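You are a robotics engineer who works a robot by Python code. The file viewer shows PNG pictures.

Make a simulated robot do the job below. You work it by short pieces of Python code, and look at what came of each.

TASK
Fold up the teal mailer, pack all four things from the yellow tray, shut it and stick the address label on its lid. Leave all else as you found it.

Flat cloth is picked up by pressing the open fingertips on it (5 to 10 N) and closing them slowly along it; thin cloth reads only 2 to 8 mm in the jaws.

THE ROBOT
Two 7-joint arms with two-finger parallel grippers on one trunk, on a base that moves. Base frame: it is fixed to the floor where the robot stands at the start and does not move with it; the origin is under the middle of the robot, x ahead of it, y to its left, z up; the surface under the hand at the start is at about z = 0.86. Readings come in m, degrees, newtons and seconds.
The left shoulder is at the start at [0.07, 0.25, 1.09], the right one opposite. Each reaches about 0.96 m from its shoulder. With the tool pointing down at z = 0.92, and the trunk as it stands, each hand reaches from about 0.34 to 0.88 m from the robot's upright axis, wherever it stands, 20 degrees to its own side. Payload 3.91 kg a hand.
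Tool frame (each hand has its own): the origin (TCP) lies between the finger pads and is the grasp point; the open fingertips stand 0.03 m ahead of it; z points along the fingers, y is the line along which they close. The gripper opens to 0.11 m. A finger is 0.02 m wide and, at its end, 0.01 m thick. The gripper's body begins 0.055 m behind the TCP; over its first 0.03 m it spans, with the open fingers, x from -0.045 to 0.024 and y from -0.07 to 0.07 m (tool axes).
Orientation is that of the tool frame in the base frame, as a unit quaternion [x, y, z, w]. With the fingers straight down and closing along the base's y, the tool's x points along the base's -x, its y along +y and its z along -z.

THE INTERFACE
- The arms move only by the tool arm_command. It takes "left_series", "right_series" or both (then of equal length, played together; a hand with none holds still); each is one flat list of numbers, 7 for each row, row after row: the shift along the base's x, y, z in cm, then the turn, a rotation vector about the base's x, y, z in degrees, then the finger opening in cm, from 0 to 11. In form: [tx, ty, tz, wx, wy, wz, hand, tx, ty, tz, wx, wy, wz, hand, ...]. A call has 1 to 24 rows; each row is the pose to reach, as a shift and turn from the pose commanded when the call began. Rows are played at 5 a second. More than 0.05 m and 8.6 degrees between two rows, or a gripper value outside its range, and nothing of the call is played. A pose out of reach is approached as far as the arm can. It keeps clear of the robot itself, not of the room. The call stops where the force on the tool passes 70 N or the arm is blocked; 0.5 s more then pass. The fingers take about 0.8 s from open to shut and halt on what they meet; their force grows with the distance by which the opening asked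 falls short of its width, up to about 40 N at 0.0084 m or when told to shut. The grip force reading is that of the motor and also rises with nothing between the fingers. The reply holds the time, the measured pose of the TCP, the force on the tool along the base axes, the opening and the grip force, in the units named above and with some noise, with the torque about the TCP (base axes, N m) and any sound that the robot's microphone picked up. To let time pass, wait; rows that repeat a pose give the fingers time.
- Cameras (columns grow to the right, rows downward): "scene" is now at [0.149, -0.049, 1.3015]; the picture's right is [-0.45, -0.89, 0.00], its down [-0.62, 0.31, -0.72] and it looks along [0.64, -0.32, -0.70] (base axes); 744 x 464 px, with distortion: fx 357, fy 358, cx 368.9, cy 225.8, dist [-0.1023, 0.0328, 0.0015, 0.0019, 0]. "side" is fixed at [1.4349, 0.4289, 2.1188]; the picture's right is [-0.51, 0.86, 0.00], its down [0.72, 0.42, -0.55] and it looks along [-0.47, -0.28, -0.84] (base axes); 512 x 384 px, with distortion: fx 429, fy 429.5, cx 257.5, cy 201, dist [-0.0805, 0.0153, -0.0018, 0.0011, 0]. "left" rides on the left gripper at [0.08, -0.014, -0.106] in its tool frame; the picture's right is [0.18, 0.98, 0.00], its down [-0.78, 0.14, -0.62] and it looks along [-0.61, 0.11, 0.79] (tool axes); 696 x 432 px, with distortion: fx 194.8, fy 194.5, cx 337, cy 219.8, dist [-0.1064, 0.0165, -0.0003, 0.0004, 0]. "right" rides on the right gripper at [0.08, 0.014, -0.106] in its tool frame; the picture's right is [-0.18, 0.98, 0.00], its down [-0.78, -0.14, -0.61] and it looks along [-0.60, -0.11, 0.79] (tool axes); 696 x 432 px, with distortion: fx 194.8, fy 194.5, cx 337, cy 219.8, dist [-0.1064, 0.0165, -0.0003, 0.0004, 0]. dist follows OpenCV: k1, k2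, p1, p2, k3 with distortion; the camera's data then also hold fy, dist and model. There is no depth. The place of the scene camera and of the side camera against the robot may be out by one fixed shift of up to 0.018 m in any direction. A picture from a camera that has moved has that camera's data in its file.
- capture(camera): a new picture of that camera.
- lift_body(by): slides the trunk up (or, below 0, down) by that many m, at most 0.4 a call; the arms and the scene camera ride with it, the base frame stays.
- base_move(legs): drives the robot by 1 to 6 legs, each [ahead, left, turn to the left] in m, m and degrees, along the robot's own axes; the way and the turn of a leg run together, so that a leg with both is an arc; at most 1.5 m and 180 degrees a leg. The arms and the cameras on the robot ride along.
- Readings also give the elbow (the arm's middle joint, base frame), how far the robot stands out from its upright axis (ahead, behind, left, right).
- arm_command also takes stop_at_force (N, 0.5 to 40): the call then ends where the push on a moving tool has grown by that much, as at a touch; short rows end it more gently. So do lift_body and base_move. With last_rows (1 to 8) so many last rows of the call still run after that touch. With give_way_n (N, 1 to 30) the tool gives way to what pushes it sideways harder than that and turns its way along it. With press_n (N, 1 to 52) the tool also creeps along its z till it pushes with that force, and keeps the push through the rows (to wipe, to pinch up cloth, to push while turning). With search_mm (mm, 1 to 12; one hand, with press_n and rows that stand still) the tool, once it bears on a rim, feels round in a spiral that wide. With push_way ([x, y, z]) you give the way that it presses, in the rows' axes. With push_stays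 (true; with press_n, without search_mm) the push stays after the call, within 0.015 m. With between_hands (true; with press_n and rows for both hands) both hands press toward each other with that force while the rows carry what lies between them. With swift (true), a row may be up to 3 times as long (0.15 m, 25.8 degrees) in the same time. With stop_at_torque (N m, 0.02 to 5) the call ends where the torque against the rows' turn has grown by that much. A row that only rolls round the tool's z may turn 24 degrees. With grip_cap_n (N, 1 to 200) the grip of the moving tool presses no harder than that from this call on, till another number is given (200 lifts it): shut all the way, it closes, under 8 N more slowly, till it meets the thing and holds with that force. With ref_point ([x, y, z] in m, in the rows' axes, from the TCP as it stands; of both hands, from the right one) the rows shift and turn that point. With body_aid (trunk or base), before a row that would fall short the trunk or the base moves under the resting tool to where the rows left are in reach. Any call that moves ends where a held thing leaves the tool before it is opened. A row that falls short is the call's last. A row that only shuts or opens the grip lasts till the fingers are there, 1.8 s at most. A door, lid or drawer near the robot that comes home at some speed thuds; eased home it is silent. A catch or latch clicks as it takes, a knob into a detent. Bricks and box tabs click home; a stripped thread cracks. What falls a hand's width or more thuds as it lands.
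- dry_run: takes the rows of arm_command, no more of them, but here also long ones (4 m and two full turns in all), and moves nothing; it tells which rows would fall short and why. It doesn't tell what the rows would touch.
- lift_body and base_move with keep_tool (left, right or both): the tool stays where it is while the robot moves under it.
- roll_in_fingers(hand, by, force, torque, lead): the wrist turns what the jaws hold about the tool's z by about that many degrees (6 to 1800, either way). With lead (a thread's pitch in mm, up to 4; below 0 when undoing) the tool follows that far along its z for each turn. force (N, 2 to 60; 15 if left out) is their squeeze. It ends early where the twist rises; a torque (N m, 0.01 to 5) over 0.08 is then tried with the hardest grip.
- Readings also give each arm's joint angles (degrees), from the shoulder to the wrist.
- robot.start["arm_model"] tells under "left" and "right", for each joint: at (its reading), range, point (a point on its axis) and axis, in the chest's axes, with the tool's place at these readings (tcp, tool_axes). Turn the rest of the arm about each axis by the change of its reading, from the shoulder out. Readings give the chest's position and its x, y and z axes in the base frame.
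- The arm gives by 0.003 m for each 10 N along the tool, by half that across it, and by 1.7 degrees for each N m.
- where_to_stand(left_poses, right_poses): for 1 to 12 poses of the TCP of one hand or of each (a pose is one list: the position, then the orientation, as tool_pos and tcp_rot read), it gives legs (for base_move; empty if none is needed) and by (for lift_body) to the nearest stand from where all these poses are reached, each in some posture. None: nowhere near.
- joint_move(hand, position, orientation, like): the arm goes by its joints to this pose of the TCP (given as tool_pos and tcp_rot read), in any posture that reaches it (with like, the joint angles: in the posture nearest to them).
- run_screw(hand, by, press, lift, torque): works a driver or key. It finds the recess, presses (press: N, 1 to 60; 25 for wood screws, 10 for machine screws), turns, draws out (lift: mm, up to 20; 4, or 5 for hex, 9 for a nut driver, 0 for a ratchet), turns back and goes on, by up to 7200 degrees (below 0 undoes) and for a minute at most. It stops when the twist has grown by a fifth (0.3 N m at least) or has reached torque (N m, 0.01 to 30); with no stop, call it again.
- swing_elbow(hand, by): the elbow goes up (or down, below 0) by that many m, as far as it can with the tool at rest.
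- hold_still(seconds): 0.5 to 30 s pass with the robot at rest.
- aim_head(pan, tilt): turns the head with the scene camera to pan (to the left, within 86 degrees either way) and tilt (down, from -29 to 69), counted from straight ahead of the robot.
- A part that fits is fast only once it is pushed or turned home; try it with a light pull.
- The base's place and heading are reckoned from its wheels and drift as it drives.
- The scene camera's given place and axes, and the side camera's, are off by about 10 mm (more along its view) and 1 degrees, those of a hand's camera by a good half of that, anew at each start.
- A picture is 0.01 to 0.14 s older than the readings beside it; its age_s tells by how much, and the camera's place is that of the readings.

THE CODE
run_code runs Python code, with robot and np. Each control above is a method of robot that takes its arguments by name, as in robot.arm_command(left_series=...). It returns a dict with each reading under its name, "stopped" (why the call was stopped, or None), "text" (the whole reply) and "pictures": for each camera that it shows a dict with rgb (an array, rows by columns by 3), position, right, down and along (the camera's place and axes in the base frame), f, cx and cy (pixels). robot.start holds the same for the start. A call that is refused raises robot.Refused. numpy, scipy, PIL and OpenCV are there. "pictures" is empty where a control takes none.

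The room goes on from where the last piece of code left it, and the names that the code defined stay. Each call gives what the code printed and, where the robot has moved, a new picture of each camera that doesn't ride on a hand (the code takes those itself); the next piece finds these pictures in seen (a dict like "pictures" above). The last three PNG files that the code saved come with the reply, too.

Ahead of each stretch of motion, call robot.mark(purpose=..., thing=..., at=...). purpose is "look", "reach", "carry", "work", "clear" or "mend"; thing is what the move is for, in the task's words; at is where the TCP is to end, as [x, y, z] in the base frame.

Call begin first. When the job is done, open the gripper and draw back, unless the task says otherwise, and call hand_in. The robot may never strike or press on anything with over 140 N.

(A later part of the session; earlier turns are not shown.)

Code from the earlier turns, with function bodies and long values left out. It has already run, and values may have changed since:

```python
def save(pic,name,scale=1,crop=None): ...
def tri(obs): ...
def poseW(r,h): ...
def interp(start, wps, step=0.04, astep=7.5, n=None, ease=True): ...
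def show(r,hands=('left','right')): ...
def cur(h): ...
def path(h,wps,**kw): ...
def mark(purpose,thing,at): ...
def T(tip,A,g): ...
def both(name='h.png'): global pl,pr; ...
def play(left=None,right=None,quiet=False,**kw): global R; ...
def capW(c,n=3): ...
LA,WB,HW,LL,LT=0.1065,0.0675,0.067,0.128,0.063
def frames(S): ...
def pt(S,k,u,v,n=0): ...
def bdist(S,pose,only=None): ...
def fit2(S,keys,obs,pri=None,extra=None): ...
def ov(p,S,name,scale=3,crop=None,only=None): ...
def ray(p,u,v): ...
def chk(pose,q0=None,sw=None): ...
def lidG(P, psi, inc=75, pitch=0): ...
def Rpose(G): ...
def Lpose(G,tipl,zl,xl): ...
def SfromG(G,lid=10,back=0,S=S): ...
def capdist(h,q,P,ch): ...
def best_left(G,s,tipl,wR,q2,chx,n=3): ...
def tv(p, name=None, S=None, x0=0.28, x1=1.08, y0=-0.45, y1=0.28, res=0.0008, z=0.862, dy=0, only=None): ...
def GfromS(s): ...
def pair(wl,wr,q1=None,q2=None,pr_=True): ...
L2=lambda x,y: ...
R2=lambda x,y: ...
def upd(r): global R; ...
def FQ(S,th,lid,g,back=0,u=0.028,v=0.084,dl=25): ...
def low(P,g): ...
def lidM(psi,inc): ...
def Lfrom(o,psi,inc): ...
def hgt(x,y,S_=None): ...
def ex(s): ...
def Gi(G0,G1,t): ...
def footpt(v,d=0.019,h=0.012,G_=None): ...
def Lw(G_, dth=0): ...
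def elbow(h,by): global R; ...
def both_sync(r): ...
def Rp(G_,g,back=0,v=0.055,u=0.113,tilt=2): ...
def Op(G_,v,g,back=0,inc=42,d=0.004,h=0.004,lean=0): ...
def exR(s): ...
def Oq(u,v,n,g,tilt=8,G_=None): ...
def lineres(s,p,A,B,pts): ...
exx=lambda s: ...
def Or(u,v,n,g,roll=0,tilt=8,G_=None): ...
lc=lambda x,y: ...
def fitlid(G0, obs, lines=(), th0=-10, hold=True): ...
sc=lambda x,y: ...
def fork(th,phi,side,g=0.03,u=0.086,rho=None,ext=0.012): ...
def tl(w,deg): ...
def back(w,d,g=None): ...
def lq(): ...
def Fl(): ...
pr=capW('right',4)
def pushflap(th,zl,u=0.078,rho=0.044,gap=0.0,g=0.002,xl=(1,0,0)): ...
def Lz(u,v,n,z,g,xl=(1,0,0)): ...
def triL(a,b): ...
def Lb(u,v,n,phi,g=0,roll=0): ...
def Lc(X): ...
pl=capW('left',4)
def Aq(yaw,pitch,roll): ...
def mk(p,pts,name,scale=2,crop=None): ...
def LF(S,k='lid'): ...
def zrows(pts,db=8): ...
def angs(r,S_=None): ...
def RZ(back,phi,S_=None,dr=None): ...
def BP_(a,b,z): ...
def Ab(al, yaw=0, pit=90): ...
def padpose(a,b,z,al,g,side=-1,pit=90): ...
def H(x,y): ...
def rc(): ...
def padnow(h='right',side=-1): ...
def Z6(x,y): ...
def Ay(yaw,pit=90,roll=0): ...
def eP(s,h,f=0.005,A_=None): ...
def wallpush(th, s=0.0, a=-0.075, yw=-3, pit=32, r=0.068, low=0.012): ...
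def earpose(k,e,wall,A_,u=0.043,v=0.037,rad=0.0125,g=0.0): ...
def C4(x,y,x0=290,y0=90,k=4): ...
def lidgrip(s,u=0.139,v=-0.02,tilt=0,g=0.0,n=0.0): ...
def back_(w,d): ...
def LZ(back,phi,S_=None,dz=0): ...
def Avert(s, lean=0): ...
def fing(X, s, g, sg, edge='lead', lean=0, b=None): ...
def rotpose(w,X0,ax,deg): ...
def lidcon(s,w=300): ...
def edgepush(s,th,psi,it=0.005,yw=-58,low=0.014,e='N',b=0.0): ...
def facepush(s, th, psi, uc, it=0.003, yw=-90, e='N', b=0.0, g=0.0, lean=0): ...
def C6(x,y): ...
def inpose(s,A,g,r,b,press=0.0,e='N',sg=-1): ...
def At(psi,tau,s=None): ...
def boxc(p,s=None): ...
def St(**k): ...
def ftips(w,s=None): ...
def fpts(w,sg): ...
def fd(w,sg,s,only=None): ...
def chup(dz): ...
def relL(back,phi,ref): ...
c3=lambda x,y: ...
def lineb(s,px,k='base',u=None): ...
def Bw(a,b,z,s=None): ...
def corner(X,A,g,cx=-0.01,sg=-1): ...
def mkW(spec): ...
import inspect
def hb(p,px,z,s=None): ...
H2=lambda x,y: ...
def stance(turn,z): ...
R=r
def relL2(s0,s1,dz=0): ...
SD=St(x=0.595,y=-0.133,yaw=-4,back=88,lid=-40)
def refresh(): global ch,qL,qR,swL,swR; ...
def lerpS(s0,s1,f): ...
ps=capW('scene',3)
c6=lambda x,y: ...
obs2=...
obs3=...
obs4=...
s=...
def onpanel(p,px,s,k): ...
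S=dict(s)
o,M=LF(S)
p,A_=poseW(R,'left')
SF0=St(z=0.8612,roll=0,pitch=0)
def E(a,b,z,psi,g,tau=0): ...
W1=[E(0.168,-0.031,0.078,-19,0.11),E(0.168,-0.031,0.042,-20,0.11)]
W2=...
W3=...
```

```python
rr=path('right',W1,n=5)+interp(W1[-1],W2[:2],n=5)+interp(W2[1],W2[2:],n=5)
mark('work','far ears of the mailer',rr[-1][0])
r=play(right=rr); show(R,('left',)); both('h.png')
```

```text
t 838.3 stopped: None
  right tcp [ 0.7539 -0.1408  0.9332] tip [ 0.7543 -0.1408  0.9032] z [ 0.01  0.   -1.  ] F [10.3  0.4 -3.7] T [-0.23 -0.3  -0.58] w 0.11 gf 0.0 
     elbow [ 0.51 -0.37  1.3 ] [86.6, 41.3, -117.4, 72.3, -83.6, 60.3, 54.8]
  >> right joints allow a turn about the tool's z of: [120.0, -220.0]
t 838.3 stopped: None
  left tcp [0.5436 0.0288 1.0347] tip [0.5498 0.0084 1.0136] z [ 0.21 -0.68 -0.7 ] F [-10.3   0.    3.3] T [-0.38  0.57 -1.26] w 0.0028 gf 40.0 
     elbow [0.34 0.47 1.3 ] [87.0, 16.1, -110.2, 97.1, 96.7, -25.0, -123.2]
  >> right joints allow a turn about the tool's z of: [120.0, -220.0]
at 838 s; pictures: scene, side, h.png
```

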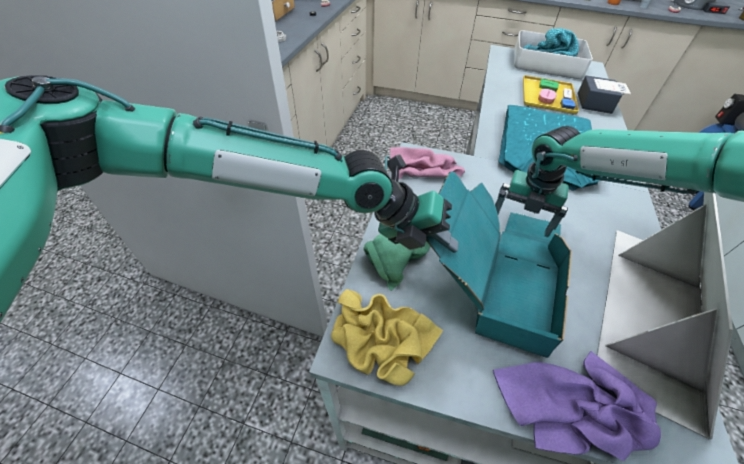

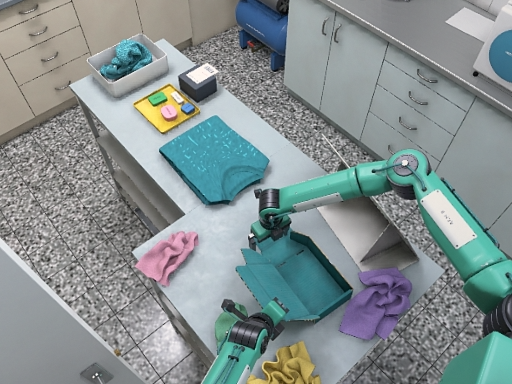

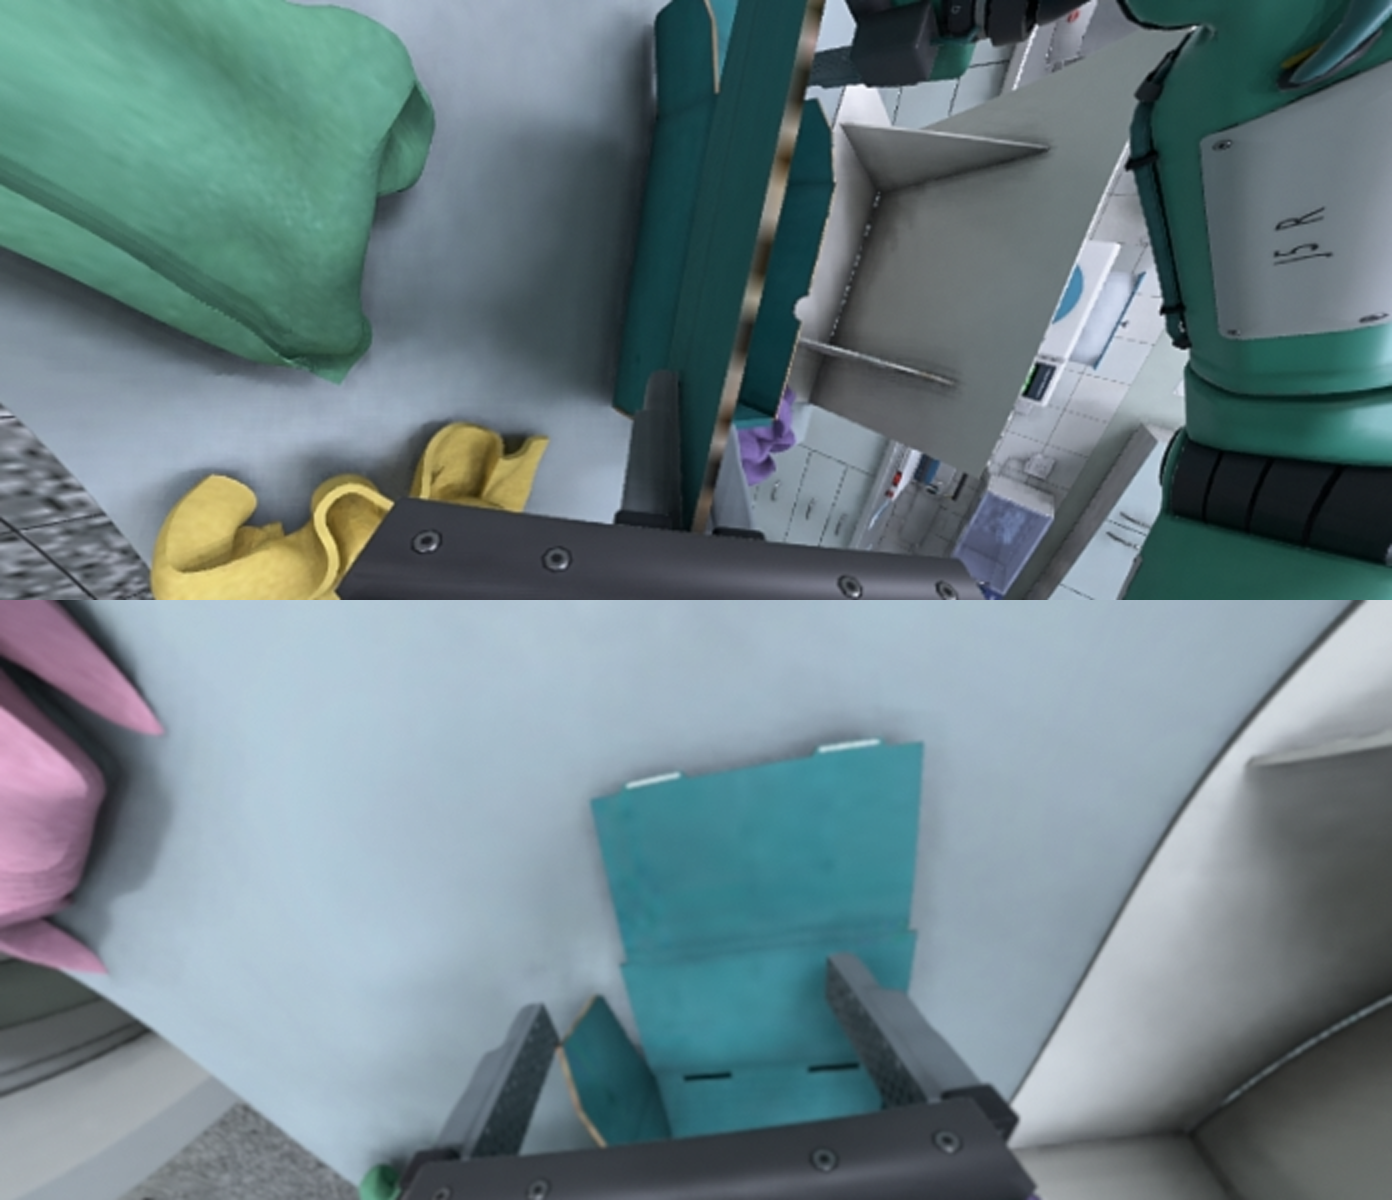

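```python
pr0=pr
print('ear tip',hb(pr,H(557,1048),0.045,SF0),hb(pr,H(598,997),0.012,SF0),'slots',hb(pr,H(708,1076),0.008,SF0),hb(pr,H(833,1067),0.012,SF0))
Wb=[E(0.160,0.026,0.042,-16,0.11),E(0.163,0.034,0.042,-24,0.11)]
rr=path('right',Wb,n=5)
mark('mend','far ears of the mailer',rr[-1][0])
r=play(right=rr+[rr[-1]]); show(R,('left',)); both('h.png'); print(ftips(cur('right'),SF0))
```

```text
ear tip [0.1484 0.0698 0.045 ] [0.1501 0.0563 0.012 ] slots [0.0834 0.0158 0.008 ] [ 0.0763 -0.0533  0.012 ]
t 840.0 stopped: None
  right tcp [ 0.7653 -0.121   0.9329] tip [ 0.7654 -0.1209  0.9029] z [ 0.    0.01 -1.  ] F [ 0.4 -0.5 -1. ] T [ 0.02 -0.02 -0.02] w 0.11 gf 0.0 
     elbow [ 0.52 -0.34  1.3 ] [86.0, 38.2, -116.8, 68.6, -81.8, 61.2, 73.7]
  >> right joints allow a turn about the tool's z of: [100.0, -240.0]
t 840.0 stopped: None
  left tcp [0.5505 0.0312 1.0343] tip [0.5579 0.0115 1.013 ] z [ 0.25 -0.66 -0.71] F [-1.  -0.3  1.1] T [ 0.05 -0.08 -0.03] w 0.0023 gf 39.8 
     elbow [0.34 0.46 1.32] [88.6, 15.4, -112.3, 97.3, 91.1, -23.0, -115.9]
  >> right joints allow a turn about the tool's z of: [100.0, -240.0]
[array([0.1854, 0.0842, 0.042 ]), array([ 0.1406, -0.0162,  0.042 ])]
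at 840 s; pictures: scene, side, h.png
```

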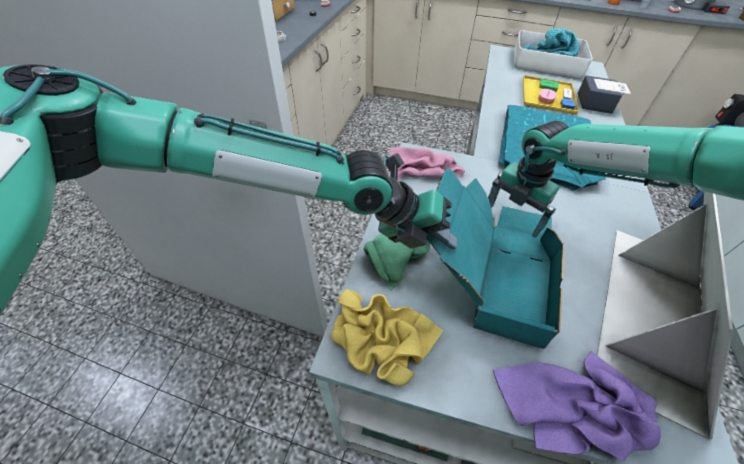

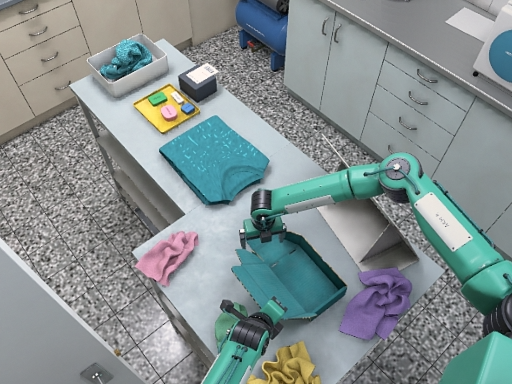

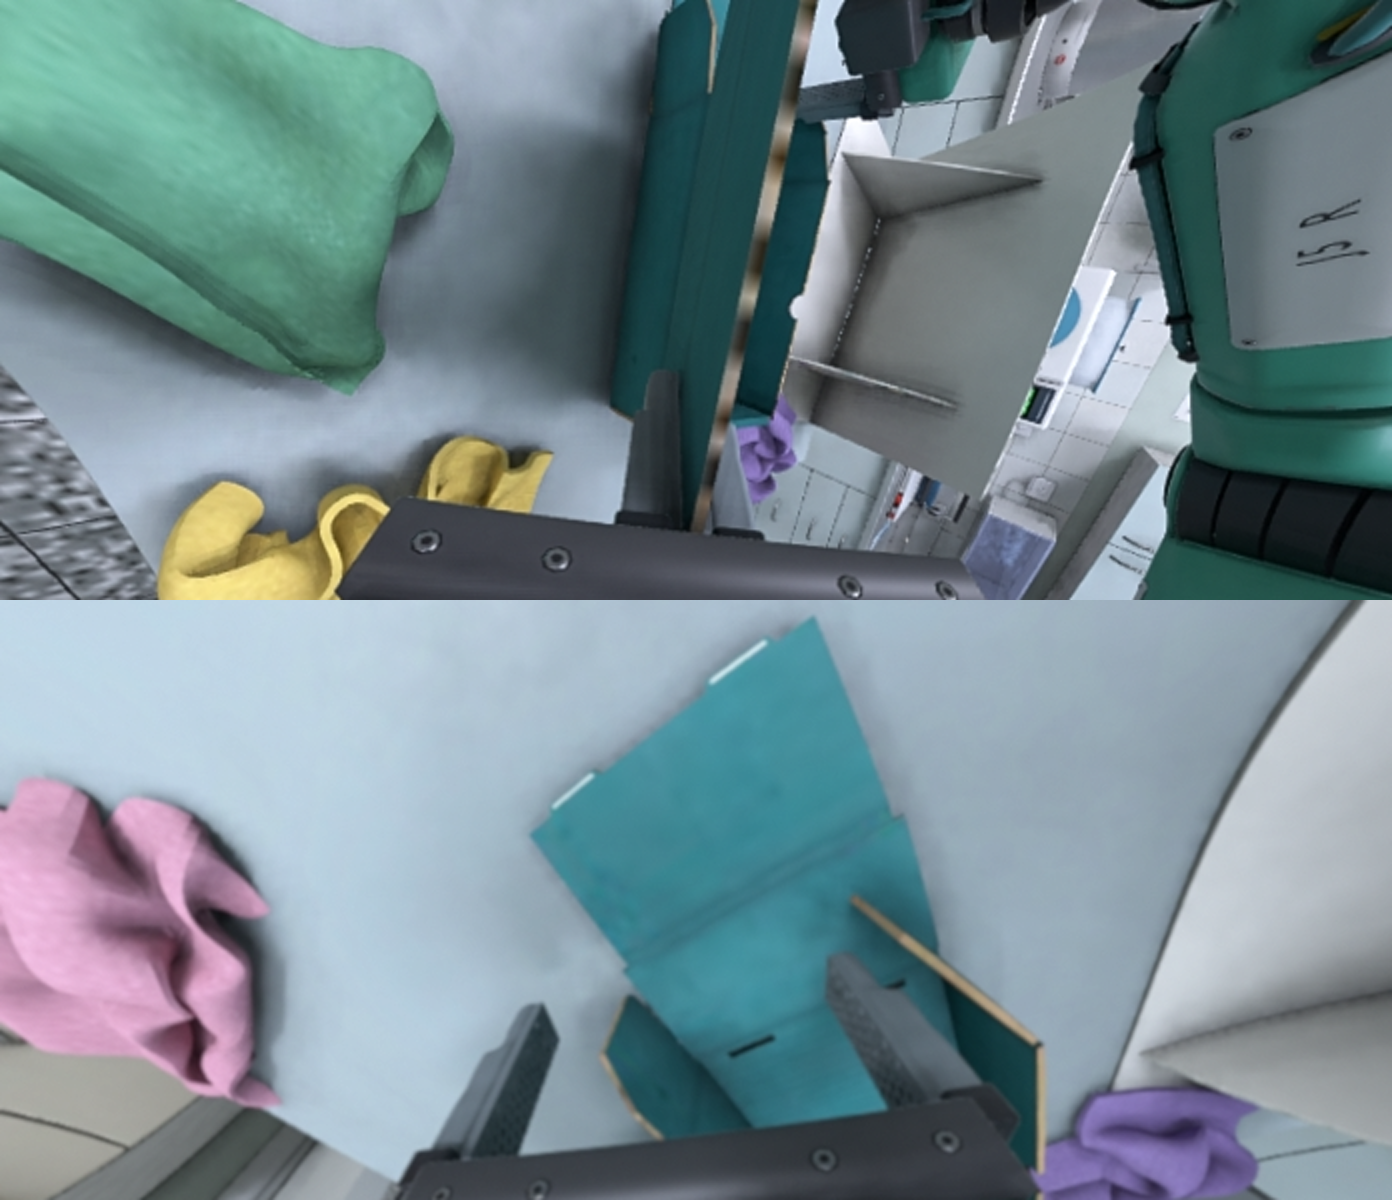

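```python
ps=capW('scene',3)
obs=[(pr,'innF',(0.066,-0.06,0.001),H(813,617),1),(pr,'innF',(0.066,0.06,0.001),H(531,833),1),(pr,'sideF',(0.069,-0.067,0.001),H(903,817),1),(pr,'sideF',(0.069,0.067,0.001),H(623,971),1),(pr,'base',(LA-0.006,0.035,0.001),H(752,1046),0.7),
(pr,'front',(0.067,0.1045,0),H(1039,1045),1),(pr,'eFF',(0.063,0.052,0),H(855,900),0.7),(pr,'eBF',(0.063,0.052,0),H(603,1055),0.5),(pr,'eBF',(0.063,0.012,0),H(627,997),0.5),(pr,'eBF',(0.04,0.066,0),H(632,1118),0.3)]
s=fit2(S,['x','y','z','yaw','pitch','roll','front','back','lid','sideF','innF','eFF','eBF'],obs,pri={'z':0.004,'roll':4,'pitch':2,'innF':2,'sideF':2,'back':2,'front':3},extra=lambda s:lidcon(s,100)+[(min(pt(s,'base',a_,WB)[2] for a_ in(-LA,LA))-0.8615)*500])
for k,uv in [('eBF',(0.063,0.052)),('eBF',(0,0.05)),('eFF',(0.063,0.052)),('eFF',(0,0.05))]: print(k,uv,boxc(pt(s,k,*uv),SF0).round(4))
ov(pr,s,'a.png',3,(230,0,560,290)); ov(ps,s,'b.png',5,(430,160,590,350))
```

```text
{'x': 0.5957, 'y': -0.1473, 'z': 0.8777, 'yaw': -4.177, 'pitch': 5.657, 'roll': -3.868, 'front': 91.3033, 'back': 86.8042, 'lid': -34.6071, 'sideF': 3.342, 'innF': 1.8703, 'eFF': 27.891, 'eBF': -3.618}
res [-2.4 -1.6  0.1  0.5  0.2 -2.2  1.2  0.4  0.8  1.1 -4.8 -2.2  8.9  7.9
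 -1.1 -2.6 -0.7 -0.4 -0.9 -2.   2.   0.3  2.3  0.3  1.2  0.1  2.3  1.1
 -0.4  1.4  0.   4.8 -0.7  0.6]
eBF (0.063, 0.052) [0.1682 0.0726 0.0463]
eBF (0, 0.05) [0.1054 0.0692 0.051 ]
eFF (0.063, 0.052) [ 0.1604 -0.0383  0.0541]
eFF (0, 0.05) [ 0.1047 -0.0671  0.0603]
at 840 s; pictures: a.png, b.png
```

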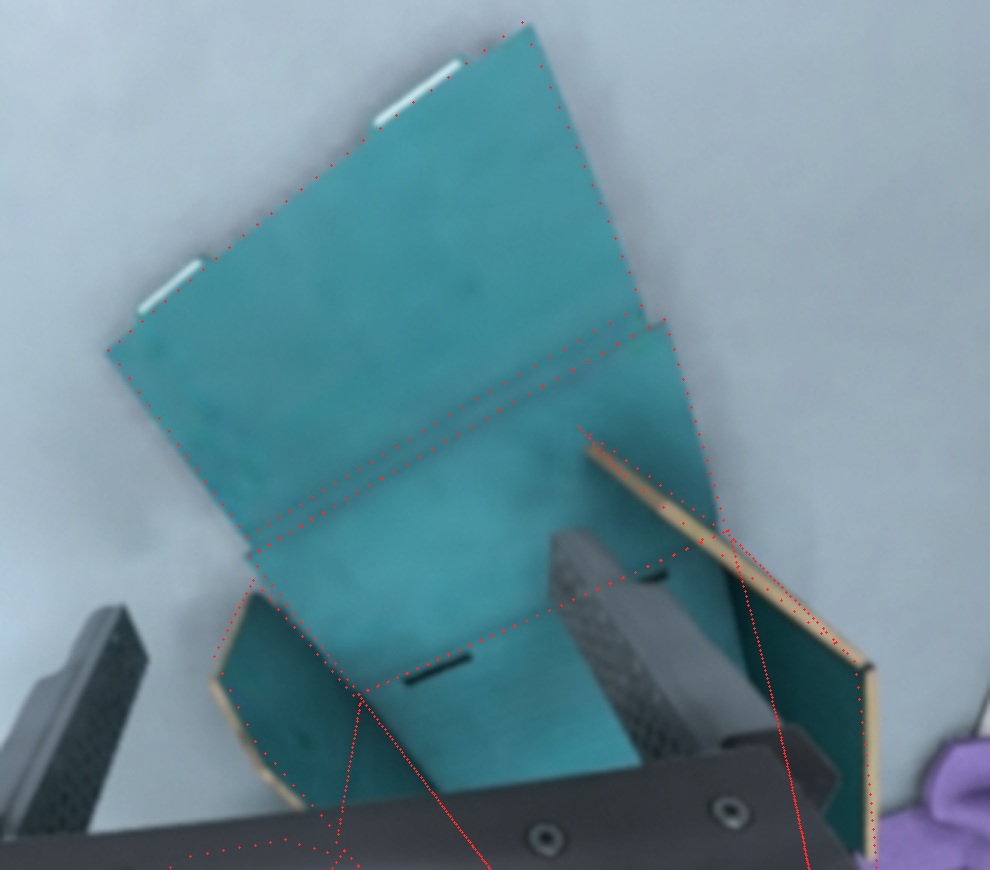

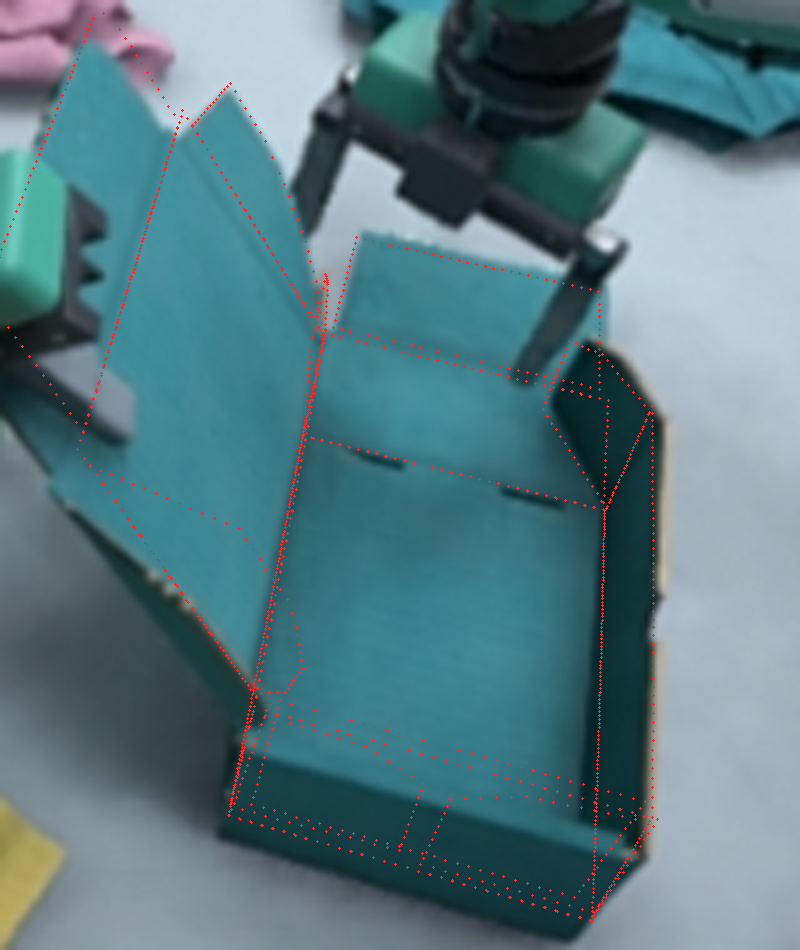

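```python
c5=lambda x,y:C4(x,y,430,160,5)
base_obs=obs[:6]+[(ps,'front',(0.067,0.1045,0),c5(662,421),0.7),(ps,'front',(0.067,-0.1045,0),c5(643,857),0.7),(ps,'sideN',(0,-0.067,-0.001),c5(570,941),0.7),(ps,'sideN',(0,0.067,-0.001),c5(220,836),0.7),(ps,'innF',(0.066,0.06,0.001),c5(362,233),0.7),(ps,'innF',(0.066,-0.06,0.001),c5(608,287),0.5),(ps,'base',(LA-0.006,-0.035,0.001),c5(532,498),0.7),(ps,'base',(LA-0.006,0.035,0.001),c5(379,458),0.7),(ps,'lid',(0.128,0.1,0.001),c5(175,135),0.6),(ps,'lid',(0.128,-0.1,0.001),c5(52,489),0.6)]
s=fit2(S,['x','y','z','yaw','pitch','roll','front','back','lid','sideF','innF'],base_obs,pri={'z':0.01,'roll':6,'pitch':3,'innF':2,'sideF':2,'back':3})
print([pt(s,'base',a_,b_)[2].round(4) for a_ in(-LA,LA) for b_ in (-WB,WB)],np.round(lidcon(s,1000),1))
X,e=tri([(pr,*H(855,900)),(ps,*c5(588,341))]); print('front tip',boxc(X,SF0),e); o,U,V,N=frames(s)['front']; d=X-(o+0.1045*V); print(np.hypot(d@V,d@N),d@U,np.degrees(np.arctan2(d@N,d@V)))
for e_ in (-5,0,5):
    s['eBF']=e_; print(e_,[onpanel(pr,H(*q),s,'eBF') for q in [(603,1055),(627,997),(632,1118),(660,1137)]])
s['eBF']=0; s['eFF']=28
for k,uv in [('eBF',(0.058,0.05)),('eBF',(0,0.05)),('eFF',(0.058,0.05)),('eFF',(0,0.05))]: print(k,uv,boxc(pt(s,k,*uv),SF0).round(4))
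```

```text
{'x': 0.5948, 'y': -0.1455, 'z': 0.8696, 'yaw': -4.7154, 'pitch': 2.0477, 'roll': -3.8977, 'front': 87.1898, 'back': 86.9617, 'lid': -35.8295, 'sideF': 0.8813, 'innF': 1.5205}
res [-0.3 -0.5  0.1  0.1  0.4 -0.4  0.9  0.3  0.2  0.8  0.1 -0.2 -0.3 -0.1
 -0.3 -0.6 -0.3  0.1 -1.  -0.3 -0.5  0.2 -0.7  0.3 -0.8  0.6 -1.4  0.6
 -0.3 -0.9  0.1  0.7 -0.   0.2  0.3  0.2 -0.   0.1]
[np.float64(0.878), np.float64(0.8688), np.float64(0.8704), np.float64(0.8612)] [ 0.6  0.7  0.4 -1.3  1.3 -1.1]
front tip [ 0.1659 -0.0419  0.0452] [0.006242520808210632, 0.006242520808210592]
0.07180542004125184 0.0388309009598776 24.083510227134912
-5 [array([0.061 , 0.0503]), array([0.0604, 0.006 ]), array([0.0378, 0.067 ]), array([0.0201, 0.065 ])]
0 [array([0.0645, 0.0566]), array([0.0638, 0.0147]), array([0.0407, 0.0704]), array([0.022 , 0.0669])]
5 [array([0.0689, 0.0637]), array([0.0682, 0.0245]), array([0.0446, 0.0744]), array([0.0246, 0.0692])]
eBF (0.058, 0.05) [0.1605 0.0689 0.0476]
eBF (0, 0.05) [0.1026 0.07   0.0497]
eFF (0.058, 0.05) [ 0.1519 -0.0435  0.0569]
eFF (0, 0.05) [ 0.1002 -0.0697  0.0592]
at 840 s; pictures: none, as the robot has not moved
```

```python
S=dict(s); S['eBF']=-4
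def EB_(a,b,psi,g,z=0.042):
    A_=At(psi,0,SF0); return T(Bw(a,b,z,SF0)+A_[:,1]*g/2,A_,g)
P1=EB_(0.151,0.083,-8,0.105); P2=EB_(0.150,0.076,22,0.10); P3=EB_(0.142,0.042,22,0.11); P4=EB_(0.142,0.041,2,0.11)
for w in (P1,P2,P3,P4): print(ftips(w,SF0),bdist(S,w,['lid','dustF','tuck'])[0],fd(w,-1,S,['eBF','back']),fd(w,1,S,['eFF','front']))
rr=path('right',[P1],n=4)+[P1]+interp(P1,[P2],n=5)+interp(P2,[P3],n=4)+[P3]+interp(P3,[P4],n=4)
mark('work','far ears of the mailer',rr[-1][0])
r=play(right=rr); show(R,('left',)); both('h.png')
```

```text
[array([0.151, 0.083, 0.042]), array([ 0.1364, -0.021 ,  0.042 ])] 0.003 0.0089 0.0123
[array([0.15 , 0.076, 0.042]), array([ 0.1875, -0.0167,  0.042 ])] 0.004 0.0013 0.0282
[array([0.142, 0.042, 0.042]), array([ 0.1832, -0.06  ,  0.042 ])] 0.029 0.0165 0.0286
[array([0.142, 0.041, 0.042]), array([ 0.1458, -0.0689,  0.042 ])] 0.028 0.02 0.0157
t 844.0 stopped: None
  right tcp [ 0.7433 -0.168   0.9331] tip [ 0.7434 -0.1678  0.9031] z [ 0.    0.01 -1.  ] F [1.2 0.5 0.9] T [ 0.03  0.01 -0.06] w 0.1083 gf 0.6 
     elbow [ 0.5  -0.39  1.3 ] [86.5, 45.4, -116.6, 75.6, -84.8, 60.7, 48.0]
  >> right joints allow a turn about the tool's z of: [120.0, -220.0]
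t 844.0 stopped: None
  left tcp [0.5494 0.0318 1.0353] tip [0.5566 0.012  1.014 ] z [ 0.24 -0.66 -0.71] F [ 0.4 -0.8  0.1] T [-0.04 -0.   -0.19] w 0.0023 gf 40.2 
     elbow [0.34 0.46 1.31] [88.5, 15.5, -111.8, 97.3, 92.2, -23.5, -117.0]
  >> right joints allow a turn about the tool's z of: [120.0, -220.0]
at 844 s; pictures: scene, side, h.png
```

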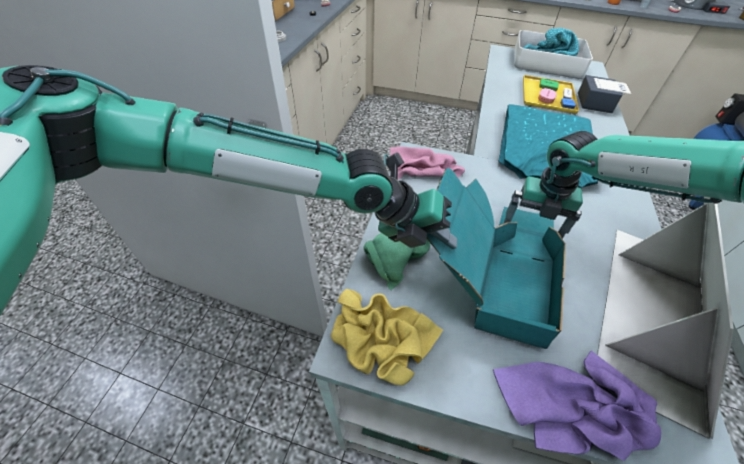

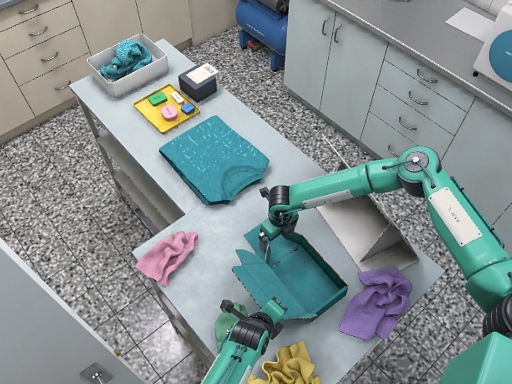

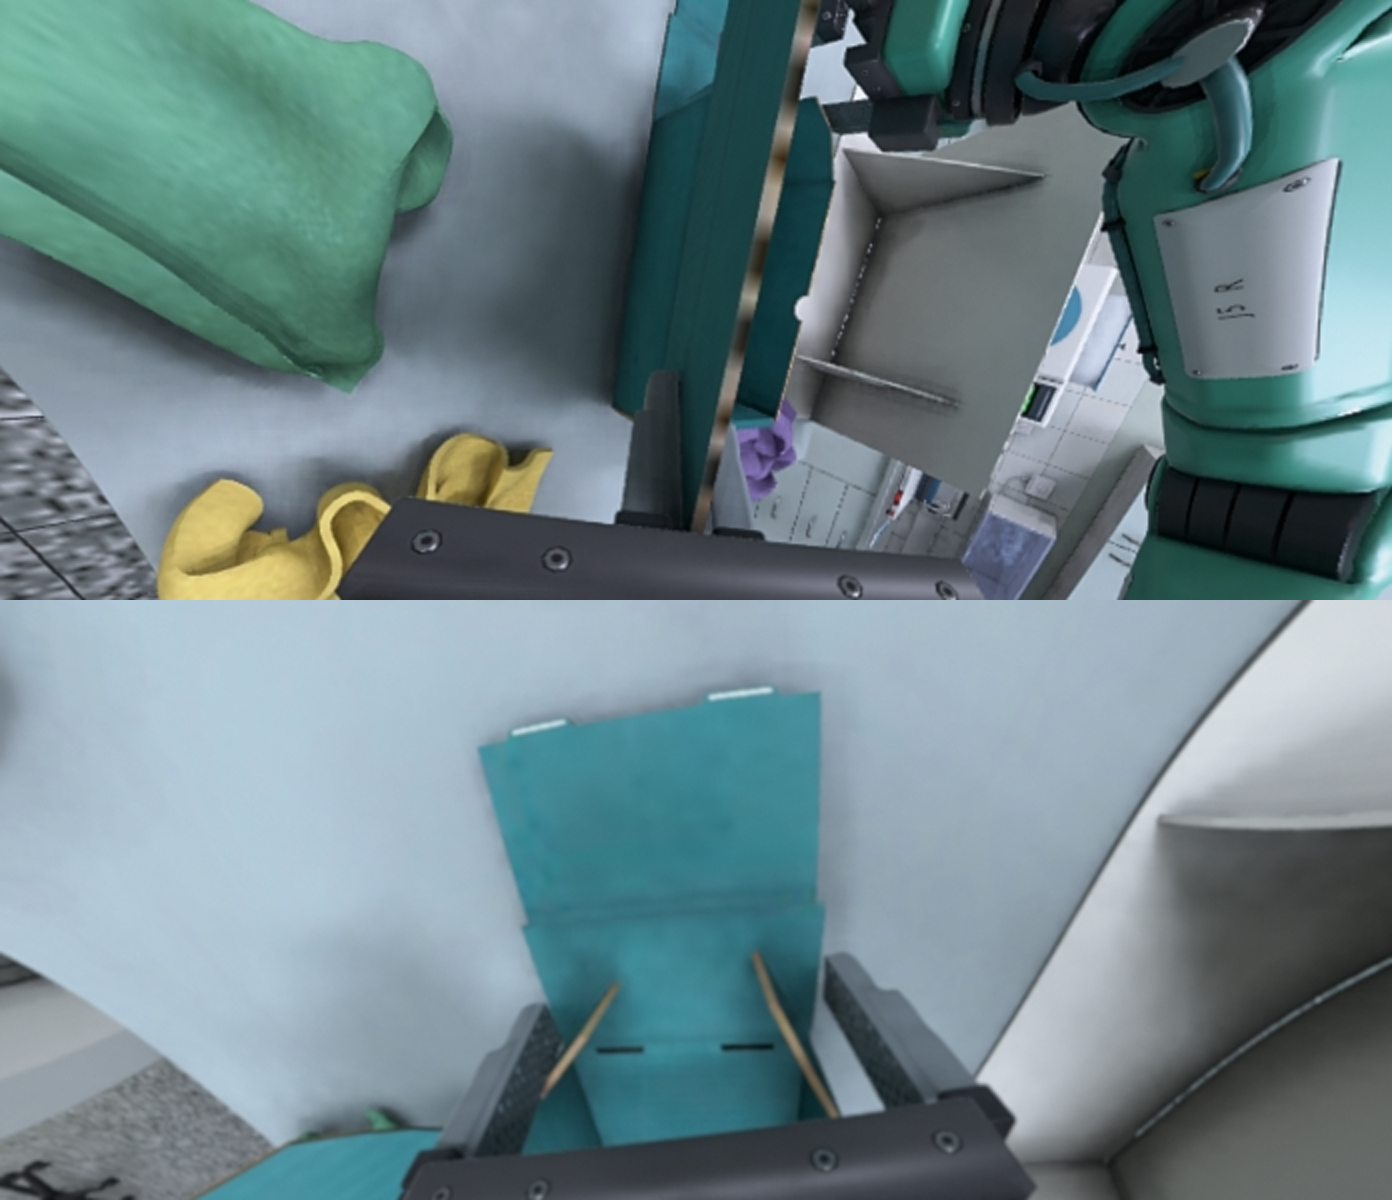

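```python
sl=[hb(pr,H(620,1049),0.005,SF0),hb(pr,H(747,1047),0.009,SF0)]; print(sl)
a0=(sl[0][0]+sl[1][0])/2+0.006-0.002+0.002; b0=(sl[0][1]+sl[1][1])/2+0.003; print(a0,b0)
W3=[E(a0+da,b0,0.042,-1,g) for da,g in [(0.041,0.078),(0.032,0.062),(0.012,0.054),(-0.010,0.05),(-0.027,0.068)]]
rr=[]; st=cur('right')
for w in W3: rr+=interp(st,[w],n=3); st=w
mark('work','far ears of the mailer',rr[-1][0])
r=play(right=rr+[rr[-1]]); show(R,('left',)); both('h.png'); ps=capW('scene',3); save(ps,'b.png',5,(430,160,590,350))
```

```text
[array([0.0975, 0.0265, 0.005 ]), array([ 0.0925, -0.0427,  0.009 ])]
0.101 -0.005100000000000001
t 847.3 stopped: None
  right tcp [ 0.673  -0.1554  0.9323] tip [ 0.6731 -0.1552  0.9023] z [ 0.    0.01 -1.  ] F [ 2.9  0.2 -0.2] T [ 0.01 -0.04  0.01] w 0.0673 gf 0.0 
     elbow [ 0.49 -0.42  1.32] [88.7, 49.7, -119.8, 90.7, -91.7, 58.7, 63.4]
  >> right joints allow a turn about the tool's z of: [110.0, -230.0]
t 847.3 stopped: None
  left tcp [0.549  0.0314 1.0358] tip [0.556  0.0115 1.0145] z [ 0.23 -0.66 -0.71] F [-2.4 -0.6  1. ] T [-0.08  0.11 -0.47] w 0.0023 gf 40.7 
     elbow [0.34 0.46 1.31] [88.0, 15.6, -111.6, 97.0, 93.1, -23.8, -118.5]
  >> right joints allow a turn about the tool's z of: [110.0, -230.0]
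at 847 s; pictures: scene, side, h.png, b.png
```

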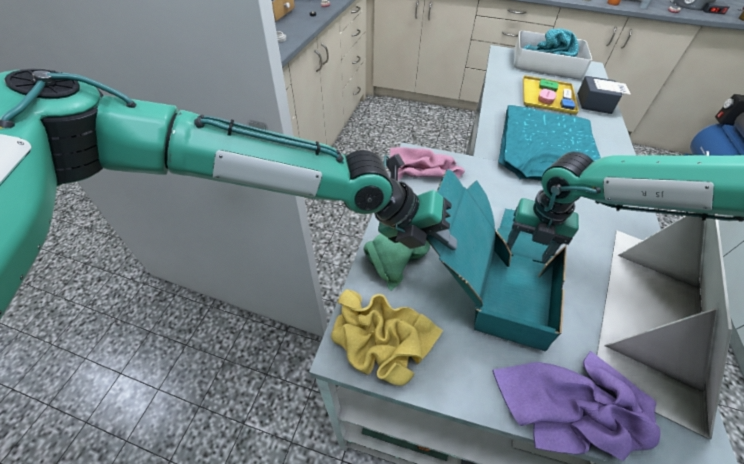

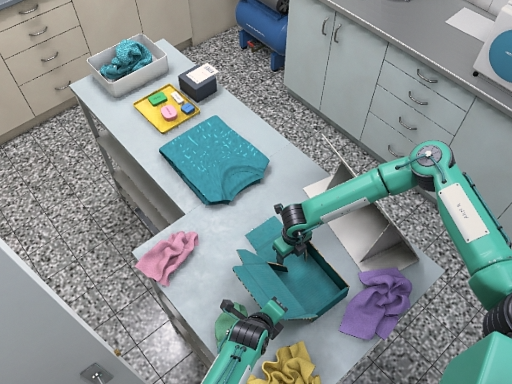

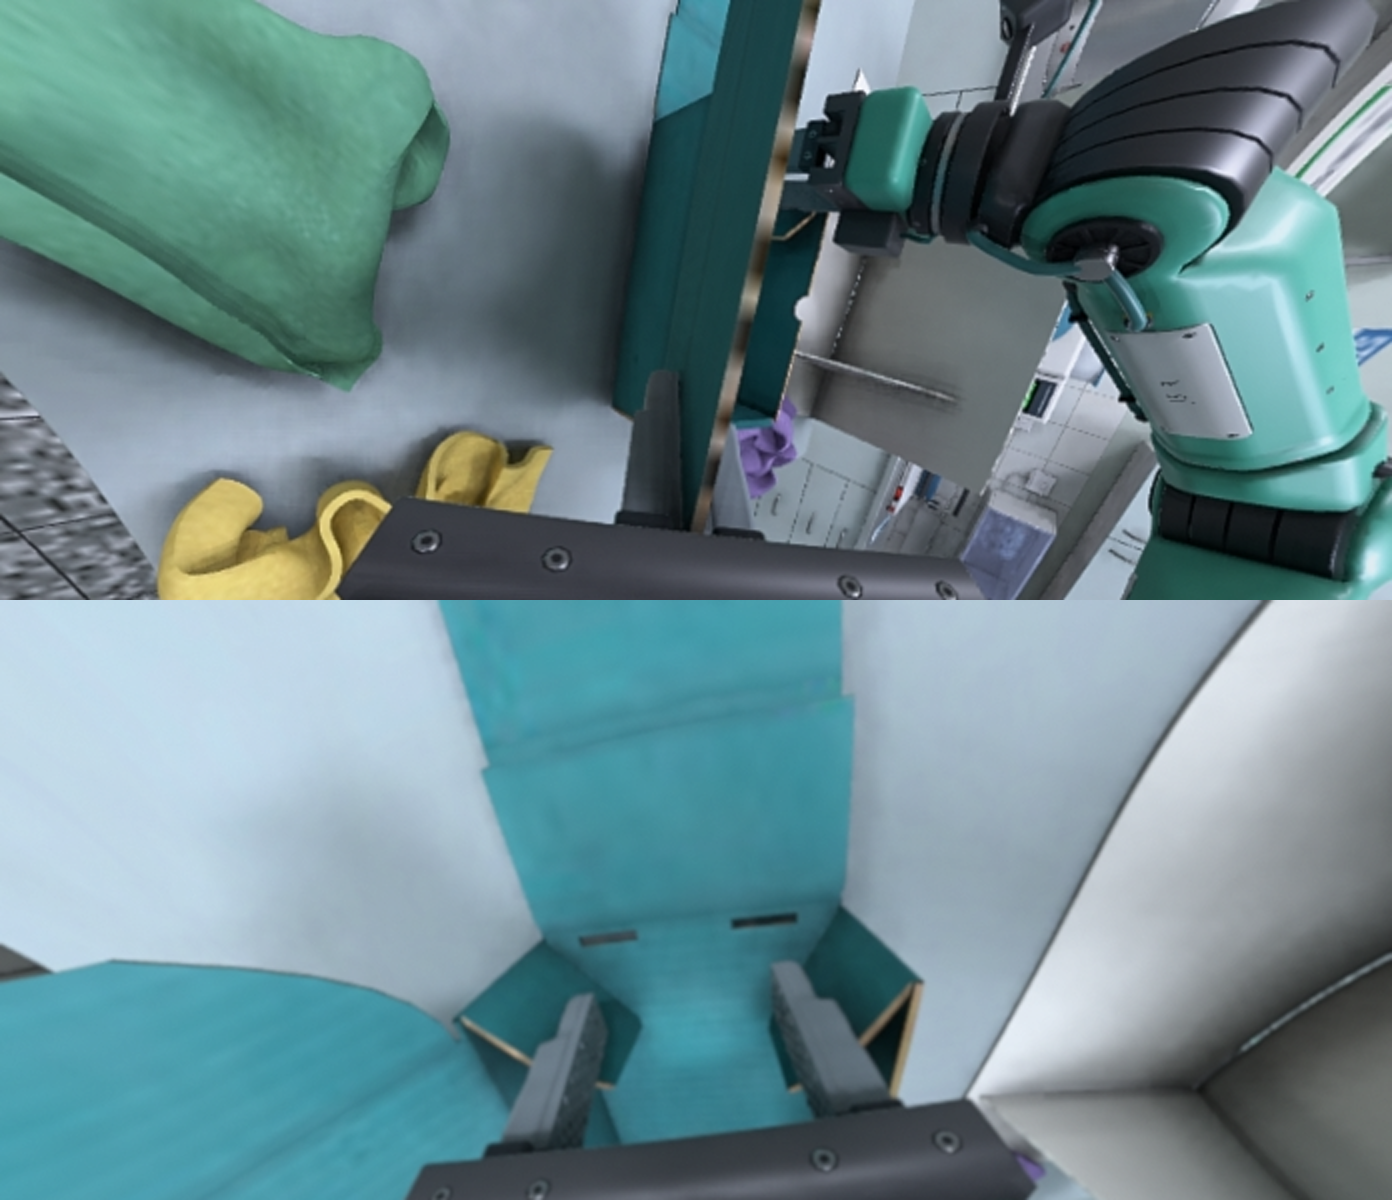

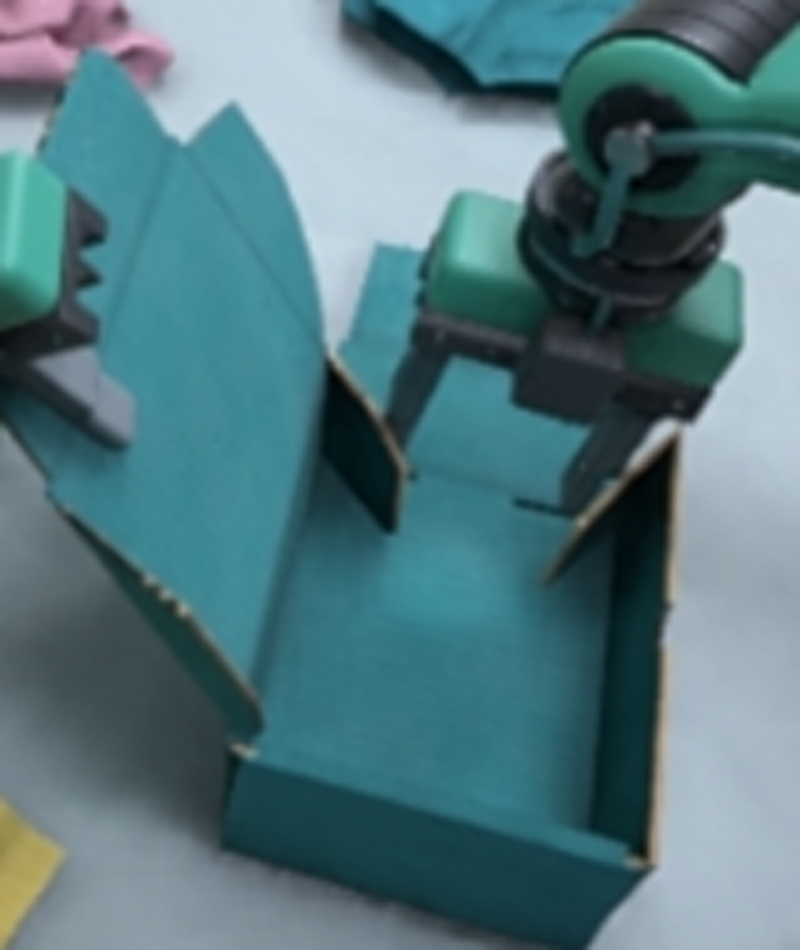

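```python
w=E(a0-0.034,b0+0.001,0.042,-1,0.089)
rr=path('right',[w],n=4)
r=play(right=rr+[rr[-1]]*2); show(R,('left',)); both('h.png'); ps=capW('scene',3); save(ps,'b.png',5,(430,160,590,350))
```

```text
t 848.6 stopped: None
  right tcp [ 0.6658 -0.1526  0.9341] tip [ 0.6658 -0.1524  0.9041] z [-0.    0.01 -1.  ] F [ 1.8 -0.9 -0.7] T [-0.05 -0.03  0.01] w 0.0887 gf 0.0 
     elbow [ 0.48 -0.42  1.32] [88.8, 50.0, -119.9, 92.1, -92.4, 58.8, 64.7]
  >> right joints allow a turn about the tool's z of: [100.0, -230.0]
t 848.6 stopped: None
  left tcp [0.5493 0.0315 1.035 ] tip [0.5565 0.0117 1.0137] z [ 0.24 -0.66 -0.71] F [-1.7 -0.7 -0.8] T [-0.04  0.03 -0.22] w 0.0023 gf 40.4 
     elbow [0.34 0.46 1.31] [88.3, 15.5, -111.9, 97.2, 92.1, -23.4, -117.1]
  >> right joints allow a turn about the tool's z of: [100.0, -230.0]
at 849 s; pictures: scene, side, h.png, b.png
```

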